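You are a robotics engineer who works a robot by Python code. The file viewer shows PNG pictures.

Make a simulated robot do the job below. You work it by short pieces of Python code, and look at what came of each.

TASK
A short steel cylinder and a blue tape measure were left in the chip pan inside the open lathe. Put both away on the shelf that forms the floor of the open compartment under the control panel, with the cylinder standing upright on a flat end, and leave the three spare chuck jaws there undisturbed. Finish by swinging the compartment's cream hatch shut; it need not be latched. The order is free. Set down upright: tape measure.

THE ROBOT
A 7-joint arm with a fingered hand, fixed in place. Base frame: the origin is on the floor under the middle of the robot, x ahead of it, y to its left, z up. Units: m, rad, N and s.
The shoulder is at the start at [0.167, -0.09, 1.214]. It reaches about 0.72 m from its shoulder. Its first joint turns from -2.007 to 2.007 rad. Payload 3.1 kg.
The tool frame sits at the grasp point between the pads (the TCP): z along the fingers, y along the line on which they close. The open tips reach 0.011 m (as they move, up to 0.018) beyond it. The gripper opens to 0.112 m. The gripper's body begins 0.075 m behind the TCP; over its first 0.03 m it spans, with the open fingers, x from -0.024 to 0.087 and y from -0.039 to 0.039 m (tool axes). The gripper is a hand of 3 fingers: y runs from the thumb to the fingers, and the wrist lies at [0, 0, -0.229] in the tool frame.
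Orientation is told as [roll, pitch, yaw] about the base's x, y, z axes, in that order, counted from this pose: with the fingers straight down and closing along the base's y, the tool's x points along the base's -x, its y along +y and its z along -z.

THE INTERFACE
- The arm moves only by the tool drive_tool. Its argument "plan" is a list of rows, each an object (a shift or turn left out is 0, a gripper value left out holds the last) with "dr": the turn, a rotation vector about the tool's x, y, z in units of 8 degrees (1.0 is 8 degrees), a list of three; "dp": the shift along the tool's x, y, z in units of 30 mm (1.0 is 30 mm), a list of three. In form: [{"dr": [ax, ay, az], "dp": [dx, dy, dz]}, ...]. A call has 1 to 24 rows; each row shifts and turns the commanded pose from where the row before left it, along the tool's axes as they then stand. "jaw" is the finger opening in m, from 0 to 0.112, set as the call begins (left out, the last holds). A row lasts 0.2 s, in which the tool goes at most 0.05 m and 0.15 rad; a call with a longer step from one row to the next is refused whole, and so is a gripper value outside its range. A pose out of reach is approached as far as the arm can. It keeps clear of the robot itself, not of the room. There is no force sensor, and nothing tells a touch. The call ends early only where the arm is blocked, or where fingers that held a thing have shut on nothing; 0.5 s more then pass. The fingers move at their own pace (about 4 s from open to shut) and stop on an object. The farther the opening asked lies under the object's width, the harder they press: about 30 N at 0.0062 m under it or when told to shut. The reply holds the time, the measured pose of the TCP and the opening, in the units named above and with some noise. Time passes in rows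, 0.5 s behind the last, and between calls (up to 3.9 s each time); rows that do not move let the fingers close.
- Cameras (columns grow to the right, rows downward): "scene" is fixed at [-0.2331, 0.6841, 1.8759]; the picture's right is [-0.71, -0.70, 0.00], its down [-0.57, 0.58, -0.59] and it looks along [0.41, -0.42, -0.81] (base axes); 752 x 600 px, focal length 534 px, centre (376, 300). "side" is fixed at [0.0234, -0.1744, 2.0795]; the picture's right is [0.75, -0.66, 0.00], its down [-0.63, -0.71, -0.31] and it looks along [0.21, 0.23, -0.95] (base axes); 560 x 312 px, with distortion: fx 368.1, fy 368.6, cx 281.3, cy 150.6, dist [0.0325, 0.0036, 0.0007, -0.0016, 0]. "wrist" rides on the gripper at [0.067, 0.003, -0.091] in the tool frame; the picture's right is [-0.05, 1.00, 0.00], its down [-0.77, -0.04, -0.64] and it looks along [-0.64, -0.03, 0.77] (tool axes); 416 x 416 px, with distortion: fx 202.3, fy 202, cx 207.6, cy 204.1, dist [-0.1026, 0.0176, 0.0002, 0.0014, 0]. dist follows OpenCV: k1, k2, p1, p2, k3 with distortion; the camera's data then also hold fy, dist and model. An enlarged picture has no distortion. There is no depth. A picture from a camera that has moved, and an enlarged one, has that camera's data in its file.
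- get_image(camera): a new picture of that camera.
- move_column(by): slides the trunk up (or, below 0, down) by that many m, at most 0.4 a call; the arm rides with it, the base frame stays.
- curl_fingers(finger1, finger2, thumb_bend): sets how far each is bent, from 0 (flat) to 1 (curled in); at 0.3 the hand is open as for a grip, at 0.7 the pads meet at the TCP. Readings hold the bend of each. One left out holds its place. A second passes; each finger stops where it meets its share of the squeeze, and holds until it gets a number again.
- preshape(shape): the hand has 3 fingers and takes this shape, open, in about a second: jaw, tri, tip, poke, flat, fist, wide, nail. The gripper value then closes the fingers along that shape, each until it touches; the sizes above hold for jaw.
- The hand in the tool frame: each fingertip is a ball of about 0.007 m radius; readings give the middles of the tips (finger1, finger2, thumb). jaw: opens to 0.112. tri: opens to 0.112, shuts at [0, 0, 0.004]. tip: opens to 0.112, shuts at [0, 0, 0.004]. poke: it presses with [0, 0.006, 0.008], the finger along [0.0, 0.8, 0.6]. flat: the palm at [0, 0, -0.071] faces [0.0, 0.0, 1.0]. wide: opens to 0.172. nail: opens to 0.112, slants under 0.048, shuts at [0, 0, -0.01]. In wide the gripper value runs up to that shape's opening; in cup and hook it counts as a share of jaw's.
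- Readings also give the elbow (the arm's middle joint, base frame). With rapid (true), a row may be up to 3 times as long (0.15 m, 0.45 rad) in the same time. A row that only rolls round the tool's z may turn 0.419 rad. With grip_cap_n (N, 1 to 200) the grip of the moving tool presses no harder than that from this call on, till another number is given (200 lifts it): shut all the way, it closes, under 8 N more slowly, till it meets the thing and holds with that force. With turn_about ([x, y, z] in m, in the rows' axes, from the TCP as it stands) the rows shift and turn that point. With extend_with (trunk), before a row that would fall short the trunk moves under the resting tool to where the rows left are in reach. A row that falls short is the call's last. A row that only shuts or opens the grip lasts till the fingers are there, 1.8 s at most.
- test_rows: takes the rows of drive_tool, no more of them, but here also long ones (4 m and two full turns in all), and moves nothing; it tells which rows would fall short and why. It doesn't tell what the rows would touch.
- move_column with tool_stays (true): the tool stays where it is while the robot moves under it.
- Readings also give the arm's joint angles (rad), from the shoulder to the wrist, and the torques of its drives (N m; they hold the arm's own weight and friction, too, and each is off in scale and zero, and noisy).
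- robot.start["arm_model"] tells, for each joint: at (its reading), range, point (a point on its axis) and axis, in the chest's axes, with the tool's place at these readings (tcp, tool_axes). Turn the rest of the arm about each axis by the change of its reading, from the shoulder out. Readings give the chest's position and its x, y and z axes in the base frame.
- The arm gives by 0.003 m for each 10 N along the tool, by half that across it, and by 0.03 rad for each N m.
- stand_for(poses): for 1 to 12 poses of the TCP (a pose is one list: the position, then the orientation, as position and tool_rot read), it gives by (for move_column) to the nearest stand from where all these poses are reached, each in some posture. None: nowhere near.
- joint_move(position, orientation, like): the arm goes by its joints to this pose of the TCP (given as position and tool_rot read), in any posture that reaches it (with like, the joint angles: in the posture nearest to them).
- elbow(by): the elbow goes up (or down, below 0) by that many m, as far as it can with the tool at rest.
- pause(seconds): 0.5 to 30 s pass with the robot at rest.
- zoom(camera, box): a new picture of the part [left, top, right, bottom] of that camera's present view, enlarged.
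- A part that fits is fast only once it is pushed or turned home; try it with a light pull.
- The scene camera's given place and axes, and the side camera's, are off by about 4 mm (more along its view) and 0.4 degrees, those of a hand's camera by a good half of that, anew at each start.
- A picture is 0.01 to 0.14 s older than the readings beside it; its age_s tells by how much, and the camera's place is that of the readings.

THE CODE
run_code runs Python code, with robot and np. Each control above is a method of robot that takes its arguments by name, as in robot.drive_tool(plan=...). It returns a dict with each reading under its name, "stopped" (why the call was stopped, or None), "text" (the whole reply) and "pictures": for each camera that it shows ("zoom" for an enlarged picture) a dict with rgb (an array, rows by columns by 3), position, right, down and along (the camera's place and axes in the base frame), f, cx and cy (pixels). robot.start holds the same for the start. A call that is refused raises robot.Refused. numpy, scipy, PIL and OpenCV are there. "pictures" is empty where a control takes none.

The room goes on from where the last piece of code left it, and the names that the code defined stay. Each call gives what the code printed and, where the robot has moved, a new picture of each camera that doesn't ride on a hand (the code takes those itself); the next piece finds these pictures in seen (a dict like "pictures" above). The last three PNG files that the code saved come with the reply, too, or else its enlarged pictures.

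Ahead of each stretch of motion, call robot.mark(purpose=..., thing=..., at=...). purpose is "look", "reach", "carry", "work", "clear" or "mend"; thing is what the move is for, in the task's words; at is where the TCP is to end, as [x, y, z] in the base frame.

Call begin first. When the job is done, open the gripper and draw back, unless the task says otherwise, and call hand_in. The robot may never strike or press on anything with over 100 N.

Request:
begin()

```text
The code runs in /workdir/runs/start0.
time_s: 0.0
position: [0.404, 0.0367, 1.1893]
tool_rot: [0.0, 0.001, -0.001]
finger_gap: 0.1119
shape: jaw
bend: [0.3, 0.3, 0.3]
fingertips: [[0.0092, 0.0621, 0.0051], [-0.0101, 0.0615, 0.0045], [0.0012, -0.063, 0.0038]]
joint angles: [0.698, -1.189, 0.037, 1.902, 0.0, 1.203, -1.082]
joint torques: [-0.47, 0.31, -4.46, -3.37, 0.03, -0.04, 0.04]
elbow: [0.2033, -0.0708, 1.4654]
trunk travel left (down, up): [-0.811, 0.179]
chest position: [0.0018, -0.0002, 1.235]
chest axes: [[1.0, 0.0004, -0.001], [-0.0004, 1.0, -0.0005], [0.001, 0.0005, 1.0]]
at 0 s; pictures: scene, side
```

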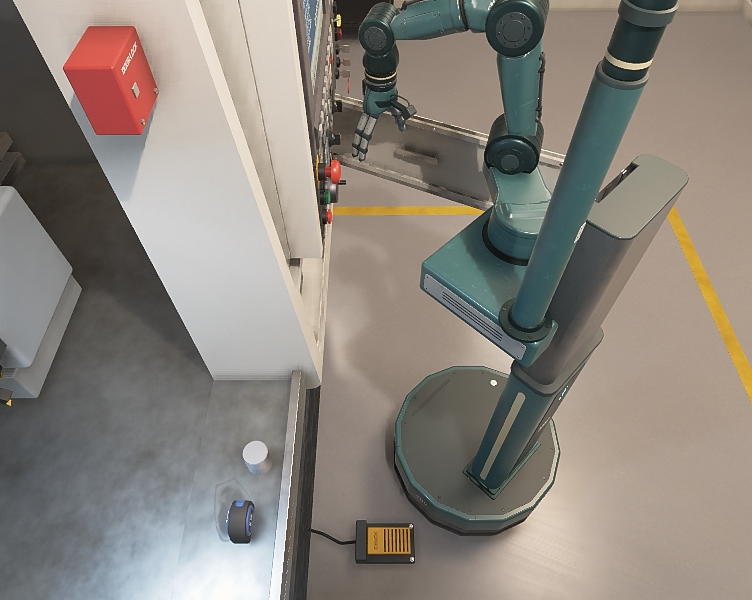

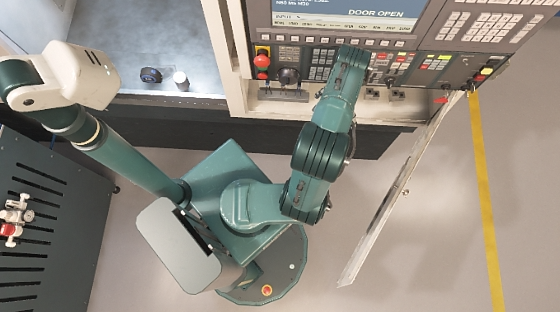

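```python
from PIL import Image
import cv2, json
s=robot.start
print({k:v for k,v in s.items() if k not in('pictures','text')})
for k,v in s['pictures'].items(): print(k,{a:b for a,b in v.items() if a!='rgb'})
w=robot.get_image(camera='wrist')
print(w['text'])
p=w['pictures']['wrist']; print({a:b for a,b in p.items() if a!='rgb'})
Image.fromarray(p['rgb']).resize((832,832),Image.LANCZOS).save('w0.png')
Image.fromarray(s['pictures']['side']['rgb']).resize((1680,936),Image.LANCZOS).save('side0.png')
Image.fromarray(s['pictures']['scene']['rgb']).resize((1504,1200),Image.LANCZOS).save('scene0.png')
```

```text
{'stopped': None, 'time_s': 0.0, 'position': [0.404, 0.0367, 1.1893], 'tool_rot': [0.0, 0.001, -0.001], 'finger_gap': 0.1119, 'shape': 'jaw', 'bend': [0.3, 0.3, 0.3], 'fingertips': [[0.0092, 0.0621, 0.0051], [-0.0101, 0.0615, 0.0045], [0.0012, -0.063, 0.0038]], 'joint angles': [0.698, -1.189, 0.037, 1.902, 0.0, 1.203, -1.082], 'joint torques': [-0.47, 0.31, -4.46, -3.37, 0.03, -0.04, 0.04], 'elbow': [0.2033, -0.0708, 1.4654], 'trunk travel left (down, up)': [-0.811, 0.179], 'chest position': [0.0018, -0.0002, 1.235], 'chest axes': [[1.0, 0.0004, -0.001], [-0.0004, 1.0, -0.0005], [0.001, 0.0005, 1.0]], 'arm_model': {'at': [0.69831, -1.18822, 0.0363, 1.90206, 0.0, 1.2034, -1.08123], 'range': [[-1.95477, 1.95477], [-2.35619, 2.35619], [-0.31416, 2.70526], [0.03491, 2.56563], [-2.86234, 2.86234], [-2.00713, 2.00713], [-3.00197, 3.00197]], 'point': [[0.0589, -0.0006, -0.0998], [0.1661, -0.0906, -0.0198], [0.1661, -0.0906, 0.0002], [0.2028, -0.071, 0.2344], [0.2733, -0.0335, 0.2396], [0.4005, 0.0344, 0.1842], [0.4006, 0.0344, 0.1142]], 'axis': [[0.001, 0.0005, -1.0], [0.001, 0.0005, -1.0], [-0.4705, 0.8824, 0.0], [-0.4705, 0.8824, 0.0], [0.8238, 0.4393, -0.3582], [-0.4706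, 0.8824, -0.0001], [0.0009, 0.0004, -1.0]], 'slides': [False, False, False, False, False, False, False], 'tcp': [0.4008, 0.0345, -0.0445], 'tool_axes': [[-1.0, -0.0004, -0.0009], [-0.0004, 1.0, 0.0004], [0.0009, 0.0004, -1.0]]}}
scene {'position': array([-0.2331,  0.6841,  1.8759]), 'right': array([-0.7099, -0.7043,  0.    ]), 'down': array([-0.5706,  0.5751, -0.5863]), 'along': array([ 0.4129, -0.4162, -0.8101]), 'f': 534.1, 'cx': 376.0, 'cy': 300.0, 'age_s': 0.114}
wrist {'position': array([0.3358, 0.038 , 1.279 ]), 'right': array([ 4.47e-02,  9.99e-01, -4.00e-04]), 'down': array([ 0.7712, -0.0342,  0.6356]), 'along': array([ 0.635 , -0.0287, -0.772 ]), 'f': 202.3, 'cx': 207.6, 'cy': 204.1, 'fy': 202.0, 'dist': array([-0.1026,  0.0176,  0.0002,  0.0014,  0.    ]), 'model': 'radial', 'age_s': 0.034}
side {'position': array([ 0.0234, -0.1744,  2.0795]), 'right': array([ 0.7478, -0.6639,  0.    ]), 'down': array([-0.6308, -0.7105, -0.312 ]), 'along': array([ 0.2071,  0.2333, -0.9501]), 'f': 368.1, 'cx': 281.3, 'cy': 150.6, 'fy': 368.6, 'dist': array([ 0.0325,  0.0036,  0.0007, -0.0016,  0.    ]), 'model': 'radial', 'age_s': 0.093}
taken
{'position': array([0.3358, 0.038 , 1.279 ]), 'right': array([ 4.47e-02,  9.99e-01, -4.00e-04]), 'down': array([ 0.7712, -0.0342,  0.6356]), 'along': array([ 0.635 , -0.0287, -0.772 ]), 'f': 202.3, 'cx': 207.6, 'cy': 204.1, 'fy': 202.0, 'dist': array([-0.1026,  0.0176,  0.0002,  0.0014,  0.    ]), 'model': 'radial', 'age_s': 0.034}
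at 0 s; pictures: w0.png, side0.png, scene0.png
```

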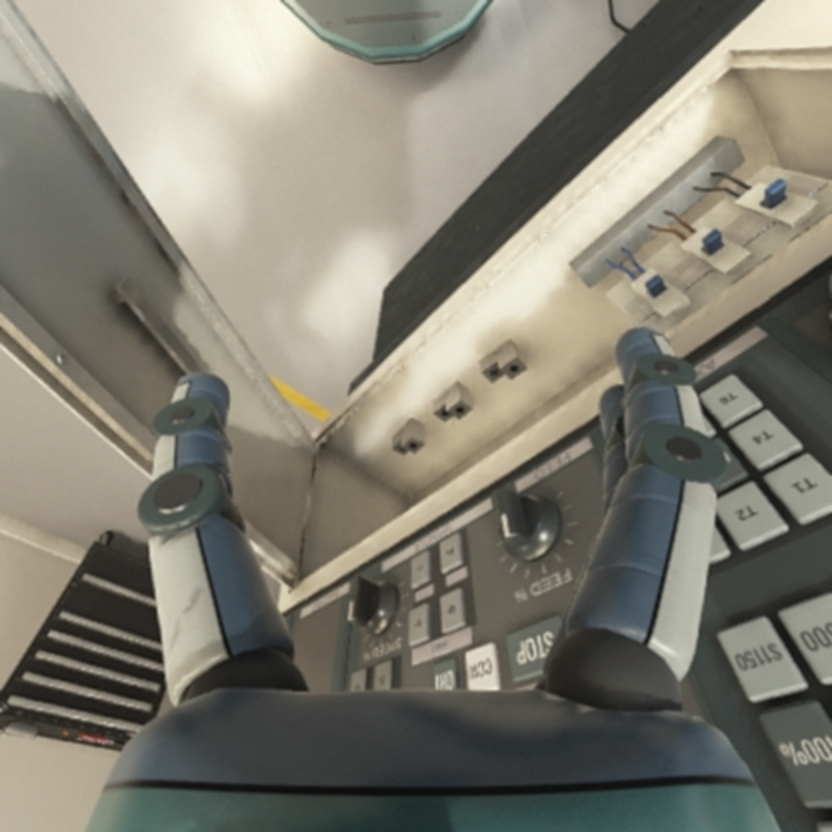

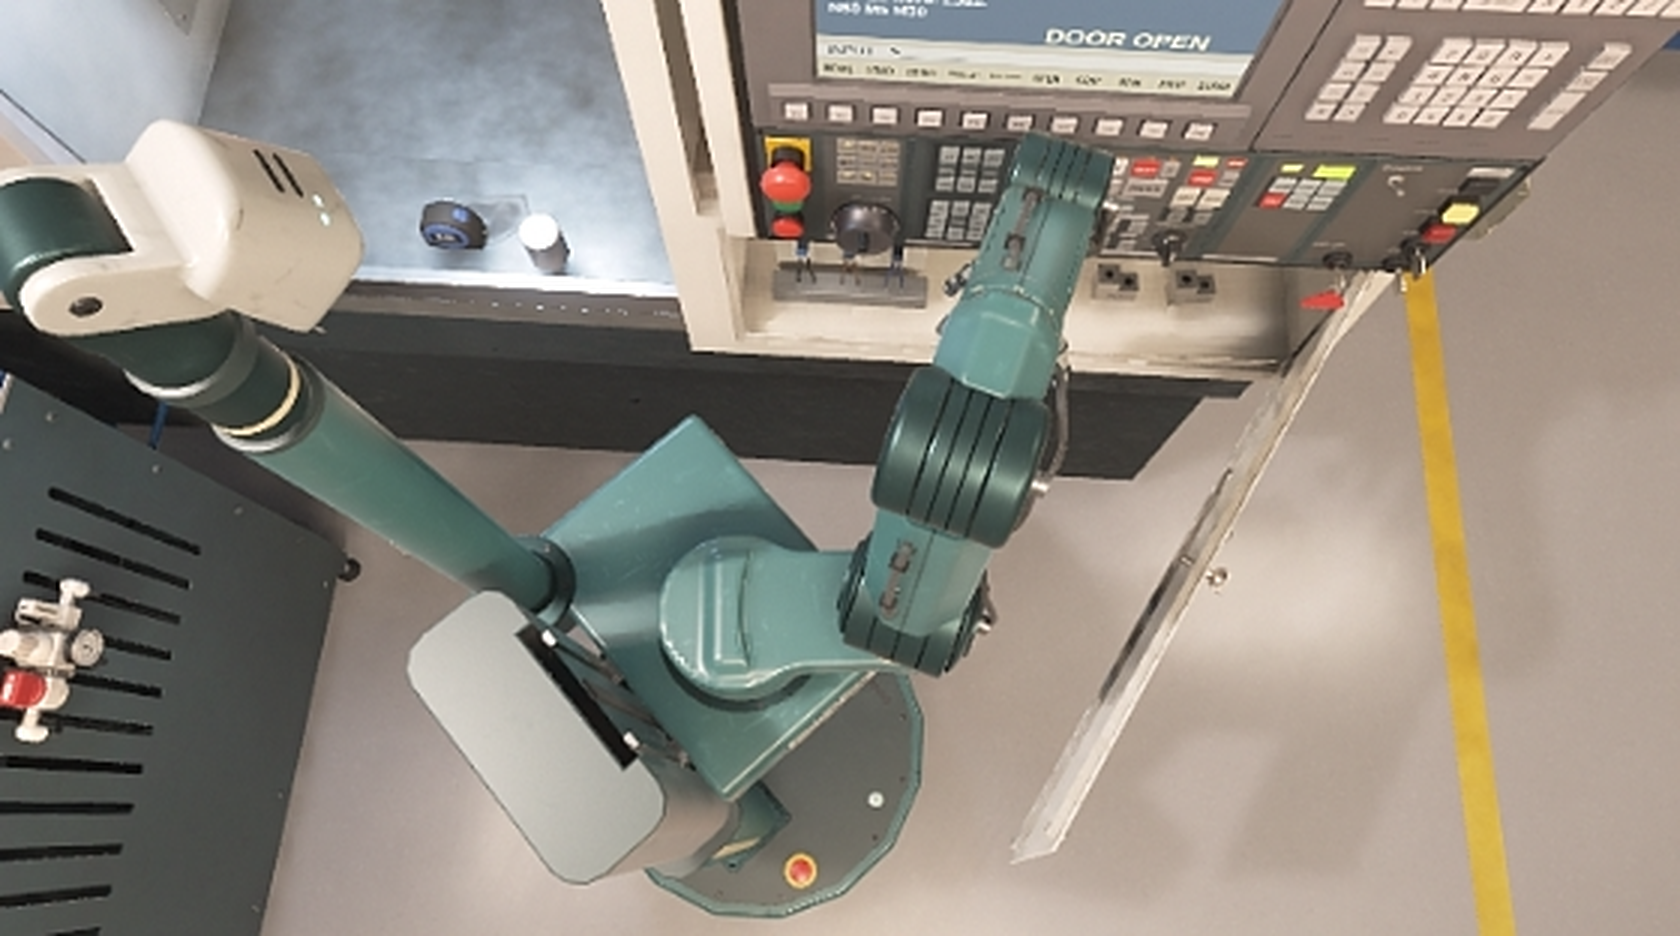

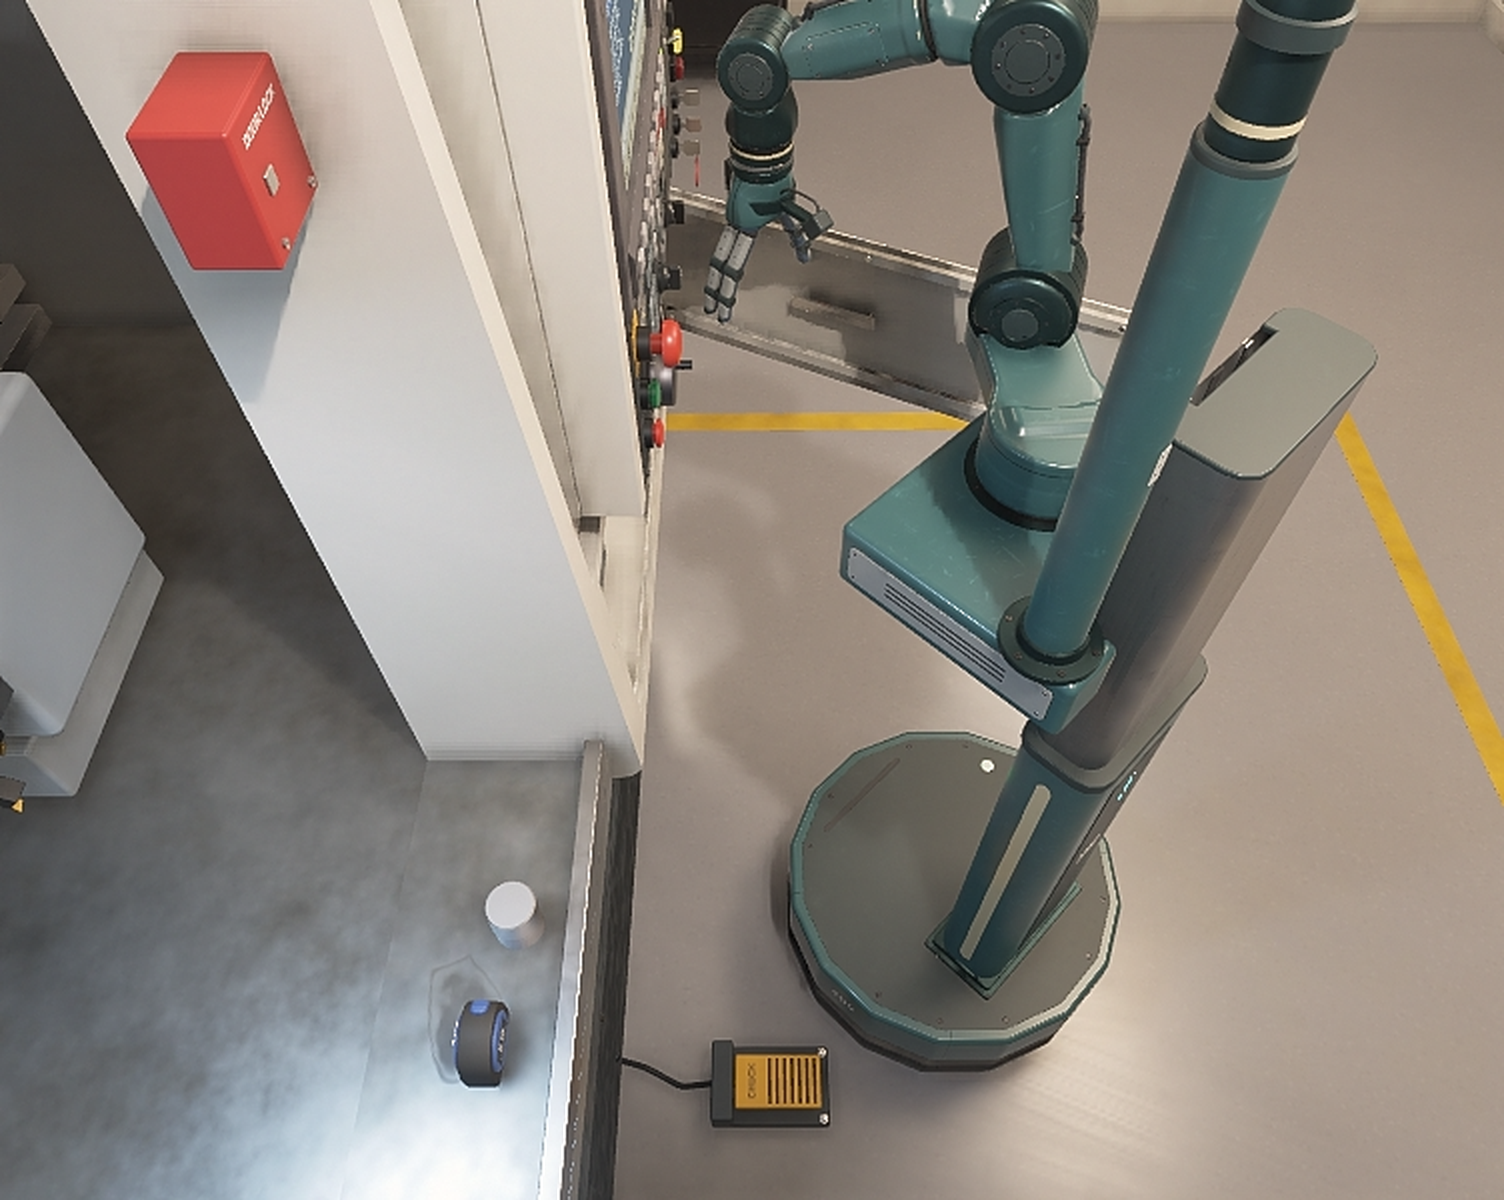

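```python
W0=p; SC=s['pictures']['scene']; SD=s['pictures']['side']
def zoom(cam,box,name=None):
    r=robot.zoom(camera=cam,box=box); z=r['pictures']['zoom']
    if name: Image.fromarray(z['rgb']).save(name)
    return z
z1=zoom('scene',[195,425,320,550],'z1.png')
z2=zoom('side',[130,45,210,105],'z2.png')
for z in (z1,z2): print(z['rgb'].shape,{a:b for a,b in z.items() if a!='rgb'})
```

```text
(600, 752, 3) {'position': array([-0.2331,  0.6841,  1.8759]), 'right': array([-0.7099, -0.7043,  0.    ]), 'down': array([-0.5706,  0.5751, -0.5863]), 'along': array([ 0.4129, -0.4162, -0.8101]), 'f': 2563.6, 'cx': 944.8, 'cy': -600.0, 'age_s': 0.114}
(312, 560, 3) {'position': array([ 0.0234, -0.1744,  2.0795]), 'right': array([ 0.7478, -0.6639,  0.    ]), 'down': array([-0.6308, -0.7105, -0.312 ]), 'along': array([ 0.2071,  0.2333, -0.9501]), 'f': 1918.0, 'cx': 855.8, 'cy': 547.4, 'age_s': 0.093}
at 0 s; pictures: z1.png, z2.png
```

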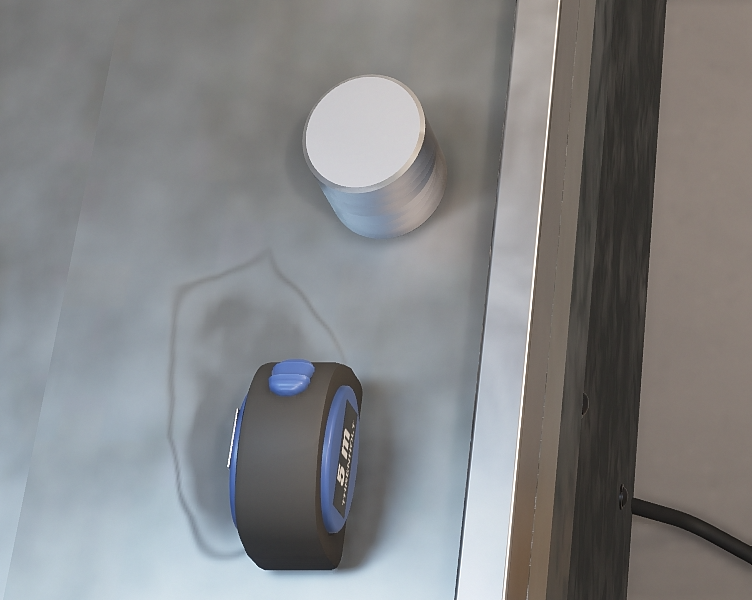

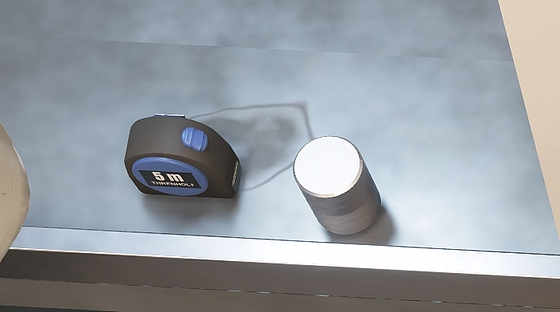

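```python
def ray(c,u,v):
    fx=c['f']; fy=c.get('fy',fx)
    if 'dist' in c and c['dist'] is not None:
        K=np.array([[fx,0,c['cx']],[0,fy,c['cy']],[0,0,1.]])
        x,y=cv2.undistortPointsIter(np.array([[[u,v]]],float),K,np.array(c['dist'],float),None,None,(3,100,1e-9))[0,0]
    else: x=(u-c['cx'])/fx; y=(v-c['cy'])/fy
    d=x*np.array(c['right'])+y*np.array(c['down'])+np.array(c['along'])
    return np.array(c['position'],float),d/np.linalg.norm(d)
def tri(*obs):
    A=np.zeros((3,3));b=np.zeros(3);rs=[ray(*o) for o in obs]
    for o,d in rs:
        M=np.eye(3)-np.outer(d,d);A+=M;b+=M@o
    P=np.linalg.solve(A,b)
    return P.round(4),[round(float(np.linalg.norm(np.cross(P-o,d))),4) for o,d in rs]
def onz(c,u,v,z):
    o,d=ray(c,u,v); return (o+d*(z-o[2])/d[2]).round(4)
def proj(c,P):
    q=np.atleast_2d(np.array(P,float))-c['position']
    X=np.stack([q@c['right'],q@c['down'],q@c['along']],1)
    x=X[:,0]/X[:,2];y=X[:,1]/X[:,2]
    if 'dist' in c and c['dist'] is not None:
        k1,k2,p1,p2,k3=c['dist'];r2=x*x+y*y;k=1+k1*r2+k2*r2**2+k3*r2**3
        x,y=x*k+2*p1*x*y+p2*(r2+2*x*x),y*k+p1*(r2+2*y*y)+2*p2*x*y
    return np.stack([c['f']*x+c['cx'],c.get('fy',c['f'])*y+c['cy']],1)
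print('cyl top',tri((z1,364,133),(z2,328,167)))
print('tape button',tri((z1,291,377),(z2,194,138)))
print('tape 5m',tri((z1,343,459),(z2,167,178)))
z3=zoom('side',[215,50,335,130],'z3.png')
z4=zoom('side',[345,70,485,150],'z4.png')
z5=zoom('side',[320,80,480,300],'z5.png')
```

```text
cyl top (array([0.1952, 0.5889, 0.8605]), [0.0018, 0.0018])
tape button (array([0.1366, 0.6677, 0.8663]), [0.0019, 0.0019])
tape 5m (array([0.1059, 0.6714, 0.8417]), [0.0011, 0.0011])
at 0 s; pictures: z3.png, z4.png, z5.png
```

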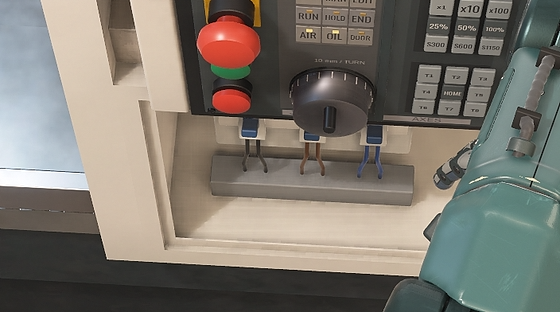

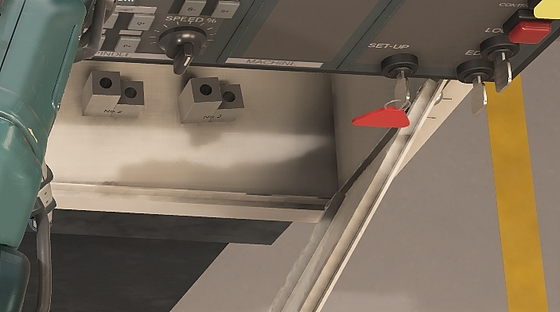

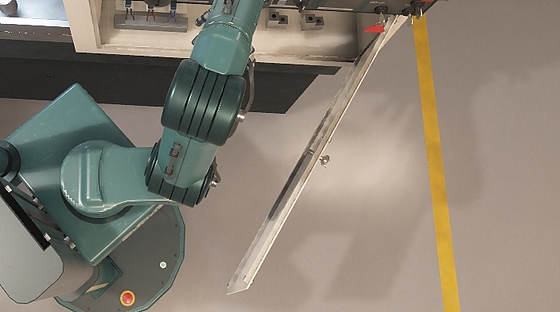

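```python
z6=zoom('wrist',[270,10,416,170],None)
z7=zoom('wrist',[130,150,290,310],None)
z8=zoom('wrist',[0,0,200,300],None)
def sv(z,name,k=2):
    im=Image.fromarray(z['rgb']); im.resize((im.width*k,im.height*k),Image.LANCZOS).save(name)
sv(z6,'z6.png');sv(z7,'z7.png');sv(z8,'z8.png')
for z in (z6,z7,z8): print(z['rgb'].shape,{a:b for a,b in z.items() if a!='rgb'})
```

```text
(416, 416, 3) {'position': array([0.3358, 0.038 , 1.279 ]), 'right': array([ 4.47e-02,  9.99e-01, -4.00e-04]), 'down': array([ 0.7712, -0.0342,  0.6356]), 'along': array([ 0.635 , -0.0287, -0.772 ]), 'f': 435.6, 'cx': -121.7, 'cy': 490.3, 'age_s': 0.034}
(416, 416, 3) {'position': array([0.3358, 0.038 , 1.279 ]), 'right': array([ 4.47e-02,  9.99e-01, -4.00e-04]), 'down': array([ 0.7712, -0.0342,  0.6356]), 'along': array([ 0.635 , -0.0287, -0.772 ]), 'f': 502.6, 'cx': 202.1, 'cy': 139.0, 'age_s': 0.034}
(416, 416, 3) {'position': array([0.3358, 0.038 , 1.279 ]), 'right': array([ 4.47e-02,  9.99e-01, -4.00e-04]), 'down': array([ 0.7712, -0.0342,  0.6356]), 'along': array([ 0.635 , -0.0287, -0.772 ]), 'f': 239.5, 'cx': 297.9, 'cy': 286.0, 'age_s': 0.034}
at 0 s; pictures: z6.png, z7.png, z8.png
```

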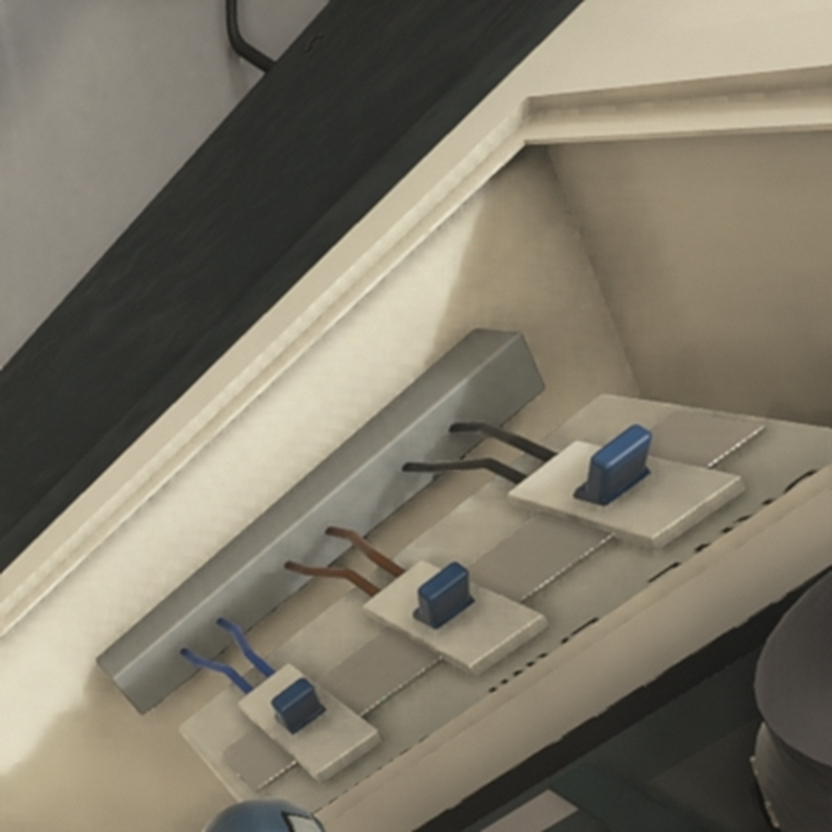

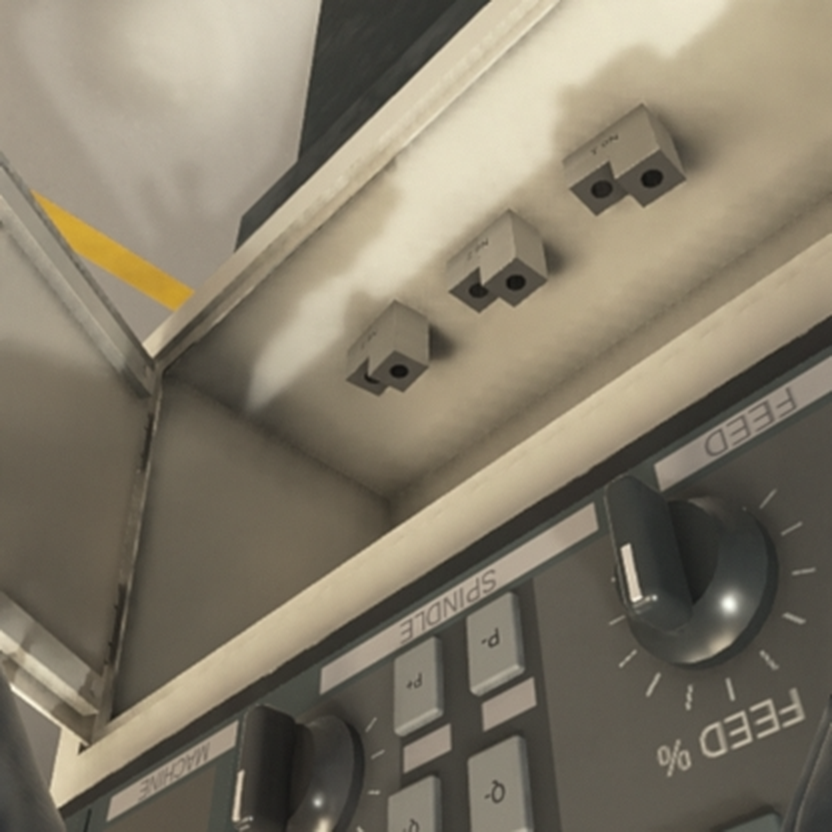

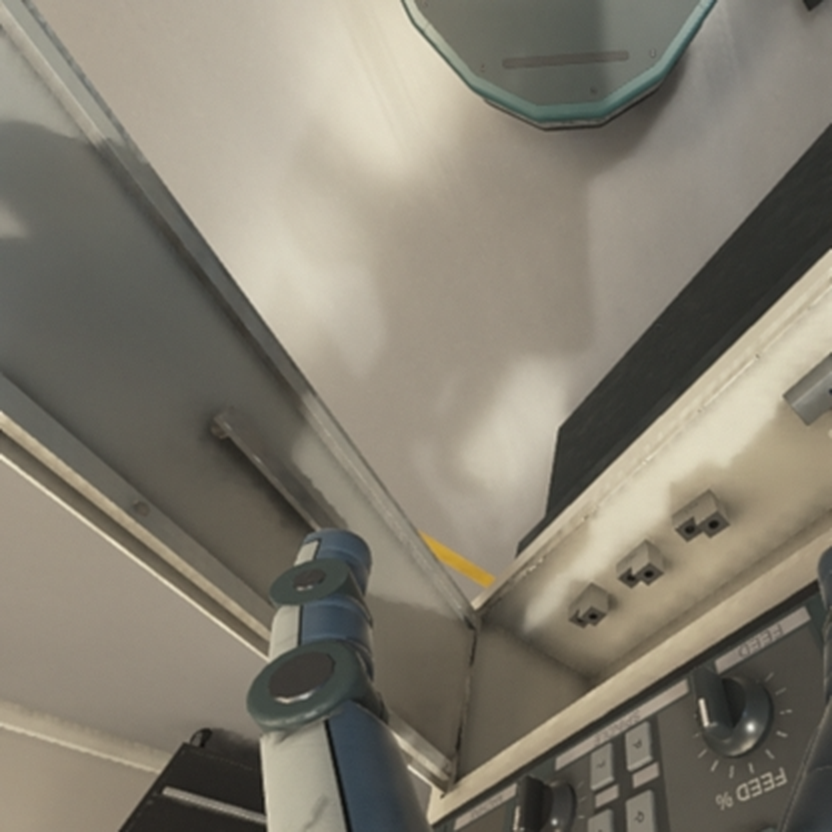

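```python
def h(z,u,v,k=2): return (z,(u+.5)/k-.5,(v+.5)/k-.5)
pts={
'jaw3hi':(h(z7,399,371),(z4,204,89)),
'jaw2hi':(h(z7,515,282),(z4,105,83)),
'jaw2lo':(h(z7,478,290),(z4,130,92)),
'jaw2 bottom FL':(h(z7,511,209),(z4,84,114)),
'jaw3 bottom FL':(h(z7,395,300),(z4,180,122)),
'duct L bottom':(h(z6,477,328),(z3,213,194)),
'duct L topfront':(h(z6,521,333),(z3,211,178)),
'duct L topback':(h(z6,544,388),(z3,212,155)),
'duct R bottom':(h(z6,97,660),(z3,411,205)),
'duct R topback':(h(z6,140,714),(z3,414,166)),
'wire1':(h(z6,453,428),(z3,245,170)),
'wire6':(h(z6,184,653),(z3,380,177)),
'open LL outer':(h(z6,527,98),(z3,165,249)),
'open LL inner':(h(z6,525,145),(z3,176,236)),
'speed knob':(h(z7,243,826),(z4,181,55)),
}
T={}
for k,o in pts.items():
    T[k]=tri(*o); print(k,T[k])
d=T['wire6'][0]-T['wire1'][0]; print(np.degrees(np.arctan2(d[1],d[0])))
d=T['jaw3hi'][0]-T['jaw2hi'][0]; print(np.degrees(np.arctan2(d[1],d[0])))
# horizontal line direction from single pictures
for c,a,b in [(z1,(559,0),(505,598)),(z1,(518,0),(456,598)),(z2,(22,227),(558,255)),(z3,(106,259),(418,277)),(SC,(336,211),(480,211))]:
    d=onz(c,*b,0.8)-onz(c,*a,0.8); print(np.degrees(np.arctan2(d[1],d[0])))
```

```text
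jaw3hi (array([0.7495, 0.0153, 0.8601]), [0.0008, 0.0008])
jaw2hi (array([0.6828, 0.081 , 0.8628]), [0.0008, 0.0008])
jaw2lo (array([0.7045, 0.0625, 0.8428]), [0.0006, 0.0006])
jaw2 bottom FL (array([0.6727, 0.0827, 0.8091]), [0.0012, 0.0012])
jaw3 bottom FL (array([0.7325, 0.0134, 0.8159]), [0.001, 0.001])
duct L bottom (array([0.3711, 0.3516, 0.8018]), [0.0008, 0.0008])
duct L topfront (array([0.3724, 0.354 , 0.8286]), [0.0004, 0.0004])
duct L topback (array([0.3913, 0.3741, 0.8262]), [0.0012, 0.0012])
duct R bottom (array([0.5066, 0.2124, 0.8079]), [0.0015, 0.0015])
duct R topback (array([0.5275, 0.2327, 0.8321]), [0.0015, 0.0015])
wire1 (array([0.4039, 0.3396, 0.8291]), [0.0014, 0.0014])
wire6 (array([0.4948, 0.2456, 0.8345]), [0.0019, 0.0019])
open LL outer (array([0.2991, 0.3394, 0.7977]), [0.0006, 0.0006])
open LL inner (array([0.3132, 0.3381, 0.8093]), [0.0005, 0.0005])
speed knob (array([ 0.562 , -0.0072,  1.1869]), [0.0003, 0.0003])
-45.96052069780419
-44.567260649131725
134.93368546998985
134.734743656624
-44.908845398523766
-45.16147194314329
-135.228823740673
at 0 s; pictures: none, as the robot has not moved
```

```python
r2=np.sqrt(.5)
RM=np.array([[r2,r2,0],[-r2,r2,0],[0,0,1]])  # columns: a (along the front, to the right), b (into the machine), z
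def M(P): return (np.array(P)@RM).round(4)
def B(m): return RM@np.array(m,float)
def onp(c,u,v,ax,val):
    o,d=ray(c,u,v); o=o@RM; d=d@RM
    return (o+d*(val-o[ax])/d[ax]).round(4)
for k in T: print(k,M(T[k][0]))
print('cams',M(SC['position']),M(SD['position']),M(W0['position']),'tcp',M(s['position']))
print('floor back right corner',onp(*h(z7,390,497),2,0.812))
print('floor front right',onp(*h(z7,165,372),2,0.812))
print('floor back edge',onp(*h(z7,800,215),2,0.81))
print('floor left',onp(*h(z6,548,147),2,0.803),onp(*h(z6,640,395),2,0.803))
print('jaw1',onp(*h(z7,643,103),2,0.81),onp(*h(z7,563,161),2,0.81),onp(*h(z7,652,177),2,0.86),onp(*h(z7,686,177),2,0.86))
print('open UR',onp(*h(z7,82,748),1,0.452),onp(*h(z7,52,815),1,0.452), onp(*h(z7,830,235),1,0.452),onp(*h(z7,830,305),1,0.452))
print('open LR',onp(*h(z7,160,360),1,0.452),onp(*h(z7,143,345),1,0.452))
print('open upper in z6',onp(*h(z6,830,470),1,0.452),onp(*h(z6,830,565),1,0.452))
print('front LL corner',onp(z3,106,259,1,0.452),onp(SC,320.5,386,1,0.452),M(tri((z3,106,259),(SC,320.5,386))[0]))
print('open UL',onp(z3,140,101,1,0.452))
print('panel LL',onp(z3,155,111,1,0.452),onp(z3,191,113,1,0.41))
z9=zoom('scene',[280,130,400,290],'z9.png')
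z10=zoom('scene',[320,60,600,230],'z10.png')
z11=zoom('scene',[200,270,360,420],'z11.png')
```

```text
jaw3hi [0.5192 0.5408 0.8601]
jaw2hi [0.4255 0.5401 0.8628]
jaw2lo [0.454  0.5424 0.8428]
jaw2 bottom FL [0.4172 0.5341 0.8091]
jaw3 bottom FL [0.5085 0.5274 0.8159]
duct L bottom [0.0138 0.511  0.8018]
duct L topfront [0.013  0.5136 0.8286]
duct L topback [0.0122 0.5412 0.8262]
duct R bottom [0.208  0.5084 0.8079]
duct R topback [0.2085 0.5375 0.8321]
wire1 [0.0455 0.5257 0.8291]
wire6 [0.1762 0.5235 0.8345]
open LL outer [-0.0285  0.4515  0.7977]
open LL inner [-0.0176  0.4605  0.8093]
speed knob [0.4025 0.3923 1.1869]
cams [-0.6486  0.3189  1.8759] [ 0.1399 -0.1068  2.0795] [0.2106 0.2643 1.279 ] tcp [0.2597 0.3116 1.1893]
floor back right corner [0.6548 0.6557 0.812 ]
floor front right [0.6582 0.4617 0.812 ]
floor back edge [0.3076 0.6604 0.81  ]
floor left [-0.0268  0.4711  0.803 ] [-0.0265  0.592   0.803 ]
jaw1 [0.3221 0.5366 0.81  ] [0.3749 0.5325 0.81  ] [0.3337 0.5437 0.86  ] [0.3223 0.5562 0.86  ]
open UR [0.6211 0.452  1.0742] [0.6338 0.452  1.0977] [0.2522 0.452  1.0701] [0.26   0.452  1.0911]
open LR [0.6485 0.452  0.8149] [0.6833 0.452  0.7736]
open upper in z6 [0.084  0.452  1.0707] [0.1013 0.452  1.0935]
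front LL corner [-0.0906  0.452   0.7624] [-0.0538  0.452   0.6967] [-0.0899  0.4459  0.7711]
open UL [-0.022   0.452   1.0808]
panel LL [-0.0117  0.452   1.0662] [0.0261 0.41   1.1422]
at 0 s; pictures: z9.png, z10.png, z11.png
```

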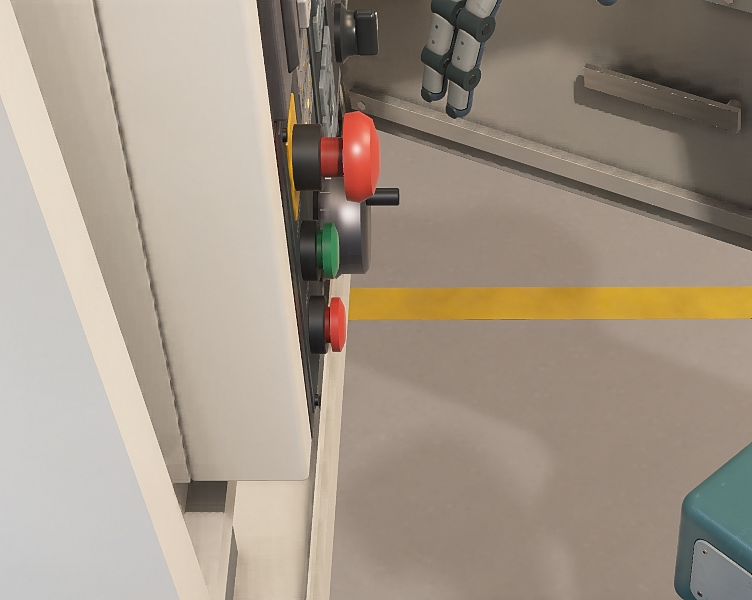

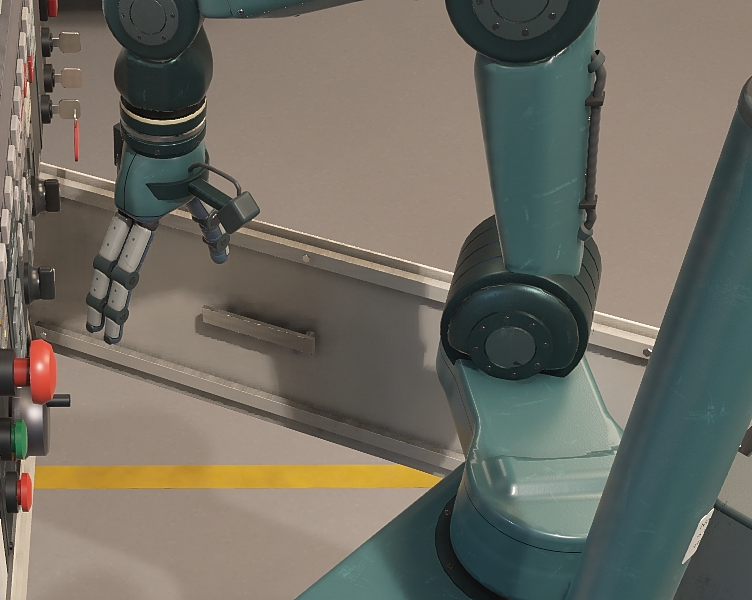

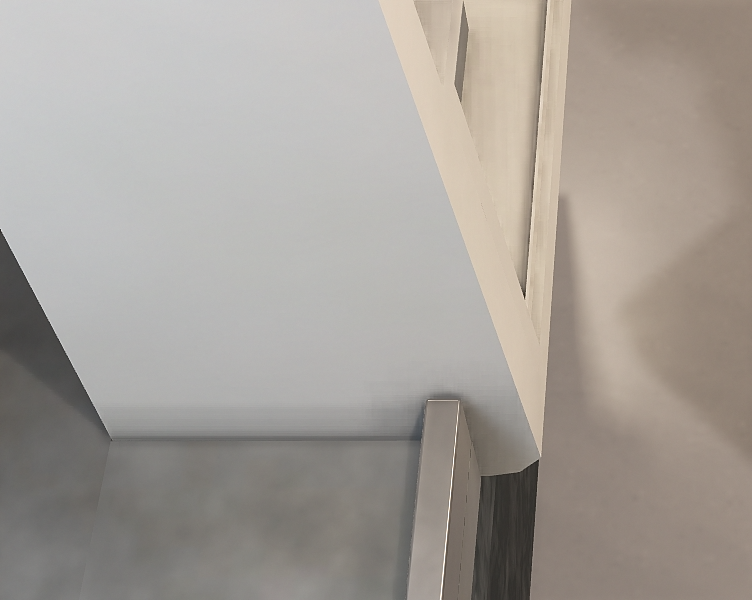

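```python
z12=zoom('side',[310,230,390,300]); sv(z12,'z12.png')
z13=zoom('side',[370,150,440,220]); sv(z13,'z13.png')
z14=zoom('side',[170,40,270,125]); sv(z14,'z14.png')
```

```text
at 0 s; pictures: z12.png, z13.png, z14.png
```

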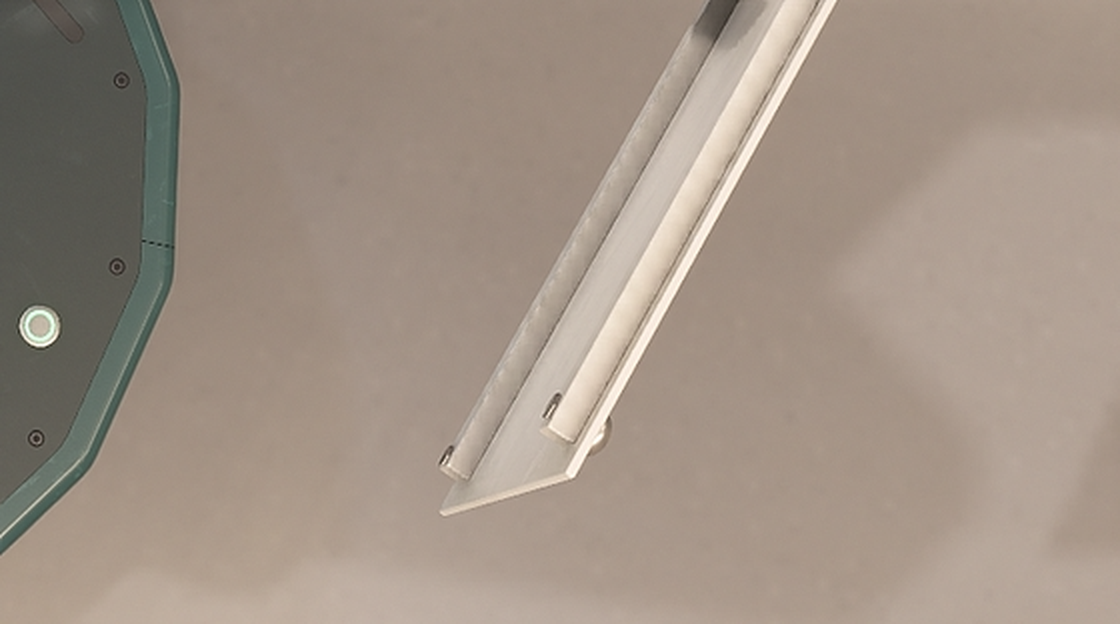

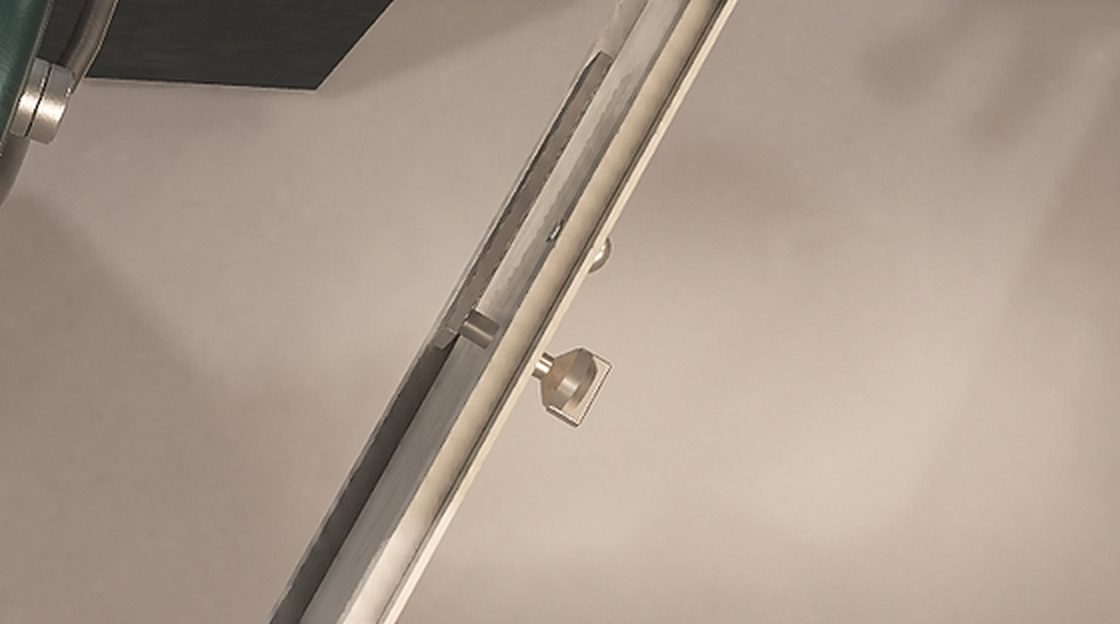

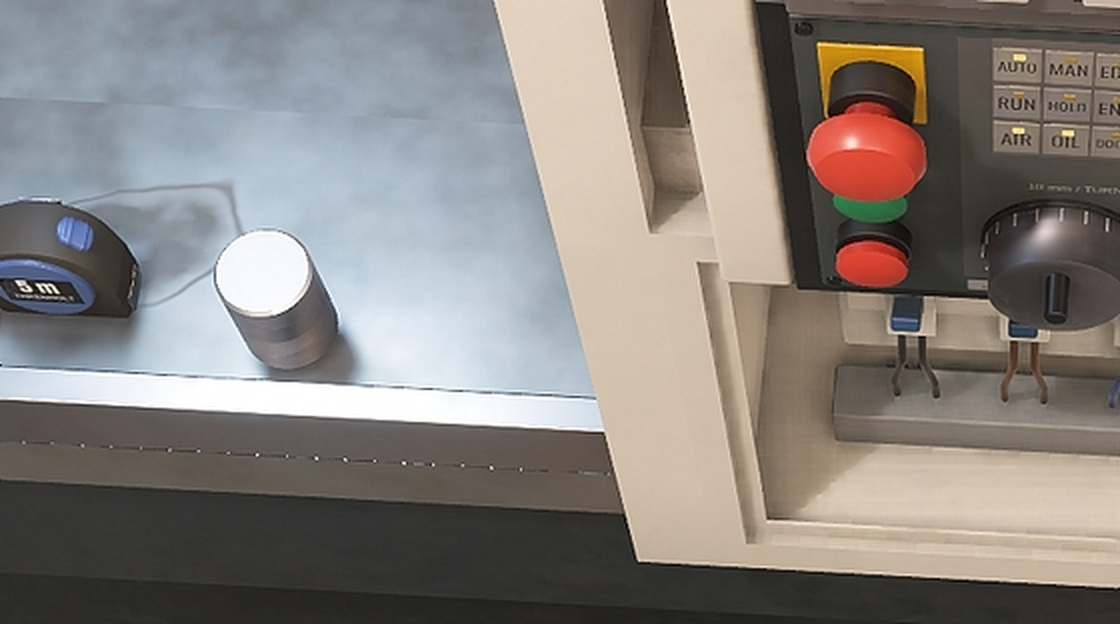

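```python
def tm(*o):
    P,e=tri(*o); return M(P),e
print('hatch top mid screw',tm(h(z13,555,233),(z10,307,258),h(z8,141,508)))
print('hatch top end screw',tm(h(z12,553,406),(z10,648,352)))
print('latch end',tm(h(z13,445,338),(z10,314,341),h(z8,215,428)))
print('hatch top corner',onp(*h(z12,573,477),2,1.08),'bottom corner',onp(*h(z12,444,515),2,0.80))
print('hatch top line',onp(*h(z12,834,3),2,1.08),onp(*h(z13,735,2),2,1.08),onp(z4,446,82,2,1.08),onp(z4,315,311,2,1.08))
print('knob',onp(*h(z13,541,365),2,0.945),onp(*h(z13,596,395),2,0.945),onp(*h(z13,612,366),2,0.955),onp(*h(z13,577,426),2,0.955))
print('stain tip',tm((z1,269,250),(z2,305,103)),'stain corner',tm((z1,177,291),(z2,236,108)))
print('rail end outer top',tm((z11,459,401),h(z14,605,432)),'inner',tm((z11,427,401),h(z14,596,397)))
print('pan crease',tm((z11,111,440),h(z14,526,123)))
print('estop',tm((z9,376,157),h(z14,867,170)))
print('handwheel pin',tm((z9,399,197),h(z14,1057,316)))
print('panel LL',tm((z9,307,479),h(z14,793,284)))
print('red btn',tm((z9,342,324),h(z14,872,267)))
# cylinder
zc=0.8605
for u,v in [(303,142),(426,125),(372,74),(357,193)]: print('cyl rim',onp(z1,u,v,2,zc))
for u,v in [(293,167),(363,167),(328,136),(328,198)]: print('cyl rim s',onp(z2,u,v,2,zc))
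```

```text
hatch top mid screw (array([0.4764, 0.1728, 1.0523]), [0.0014, 0.0058, 0.0053])
hatch top end screw (array([ 0.3149, -0.1058,  1.071 ]), [0.0018, 0.0018])
latch end (array([0.4697, 0.159 , 0.964 ]), [0.0041, 0.0077, 0.0112])
hatch top corner [ 0.3199 -0.123   1.08  ] bottom corner [ 0.3237 -0.1433  0.8   ]
hatch top line [0.3971 0.0142 1.08  ] [0.5279 0.2464 1.08  ] [0.6376 0.4404 1.08  ] [0.5253 0.2471 1.08  ]
knob [0.5042 0.1554 0.945 ] [0.523  0.1459 0.945 ] [0.5256 0.1542 0.955 ] [0.5125 0.1324 0.955 ]
stain tip (array([-0.313 ,  0.6027,  0.8418]), [0.0147, 0.0147]) stain corner (array([-0.3477,  0.6075,  0.8647]), [0.0092, 0.0092])
rail end outer top (array([-0.0969,  0.4791,  0.8576]), [0.0008, 0.0008]) inner (array([-0.1016,  0.4945,  0.866 ]), [0.0004, 0.0004])
pan crease (array([-0.1449,  0.6394,  0.8962]), [0.009, 0.009])
estop (array([0.0609, 0.3805, 1.2708]), [0.004, 0.004])
handwheel pin (array([0.1274, 0.3752, 1.1871]), [0.0033, 0.0033])
panel LL (array([0.0173, 0.4262, 1.1006]), [0.0073, 0.0073])
red btn (array([0.0563, 0.4019, 1.1686]), [0.0031, 0.0031])
cyl rim [-0.283   0.5769  0.8605]
cyl rim [-0.2761  0.528   0.8605]
cyl rim [-0.2546  0.5526  0.8605]
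cyl rim [-0.3039  0.5523  0.8605]
cyl rim s [-0.3029  0.5549  0.8605]
cyl rim s [-0.2529  0.5578  0.8605]
cyl rim s [-0.2815  0.5813  0.8605]
cyl rim s [-0.2743  0.5317  0.8605]
at 0 s; pictures: none, as the robot has not moved
```

```python
z15=zoom('side',[135,60,197,95]); sv(z15,'z15.png')
z16=zoom('scene',[210,492,275,550]); sv(z16,'z16.png',1)
z17=zoom('scene',[228,432,290,482]); sv(z17,'z17.png',1)
print(z15['f'],z16['f'],z17['f'])
```

```text
3282.2 5525.1 6409.1
at 0 s; pictures: z15.png, z16.png, z17.png
```

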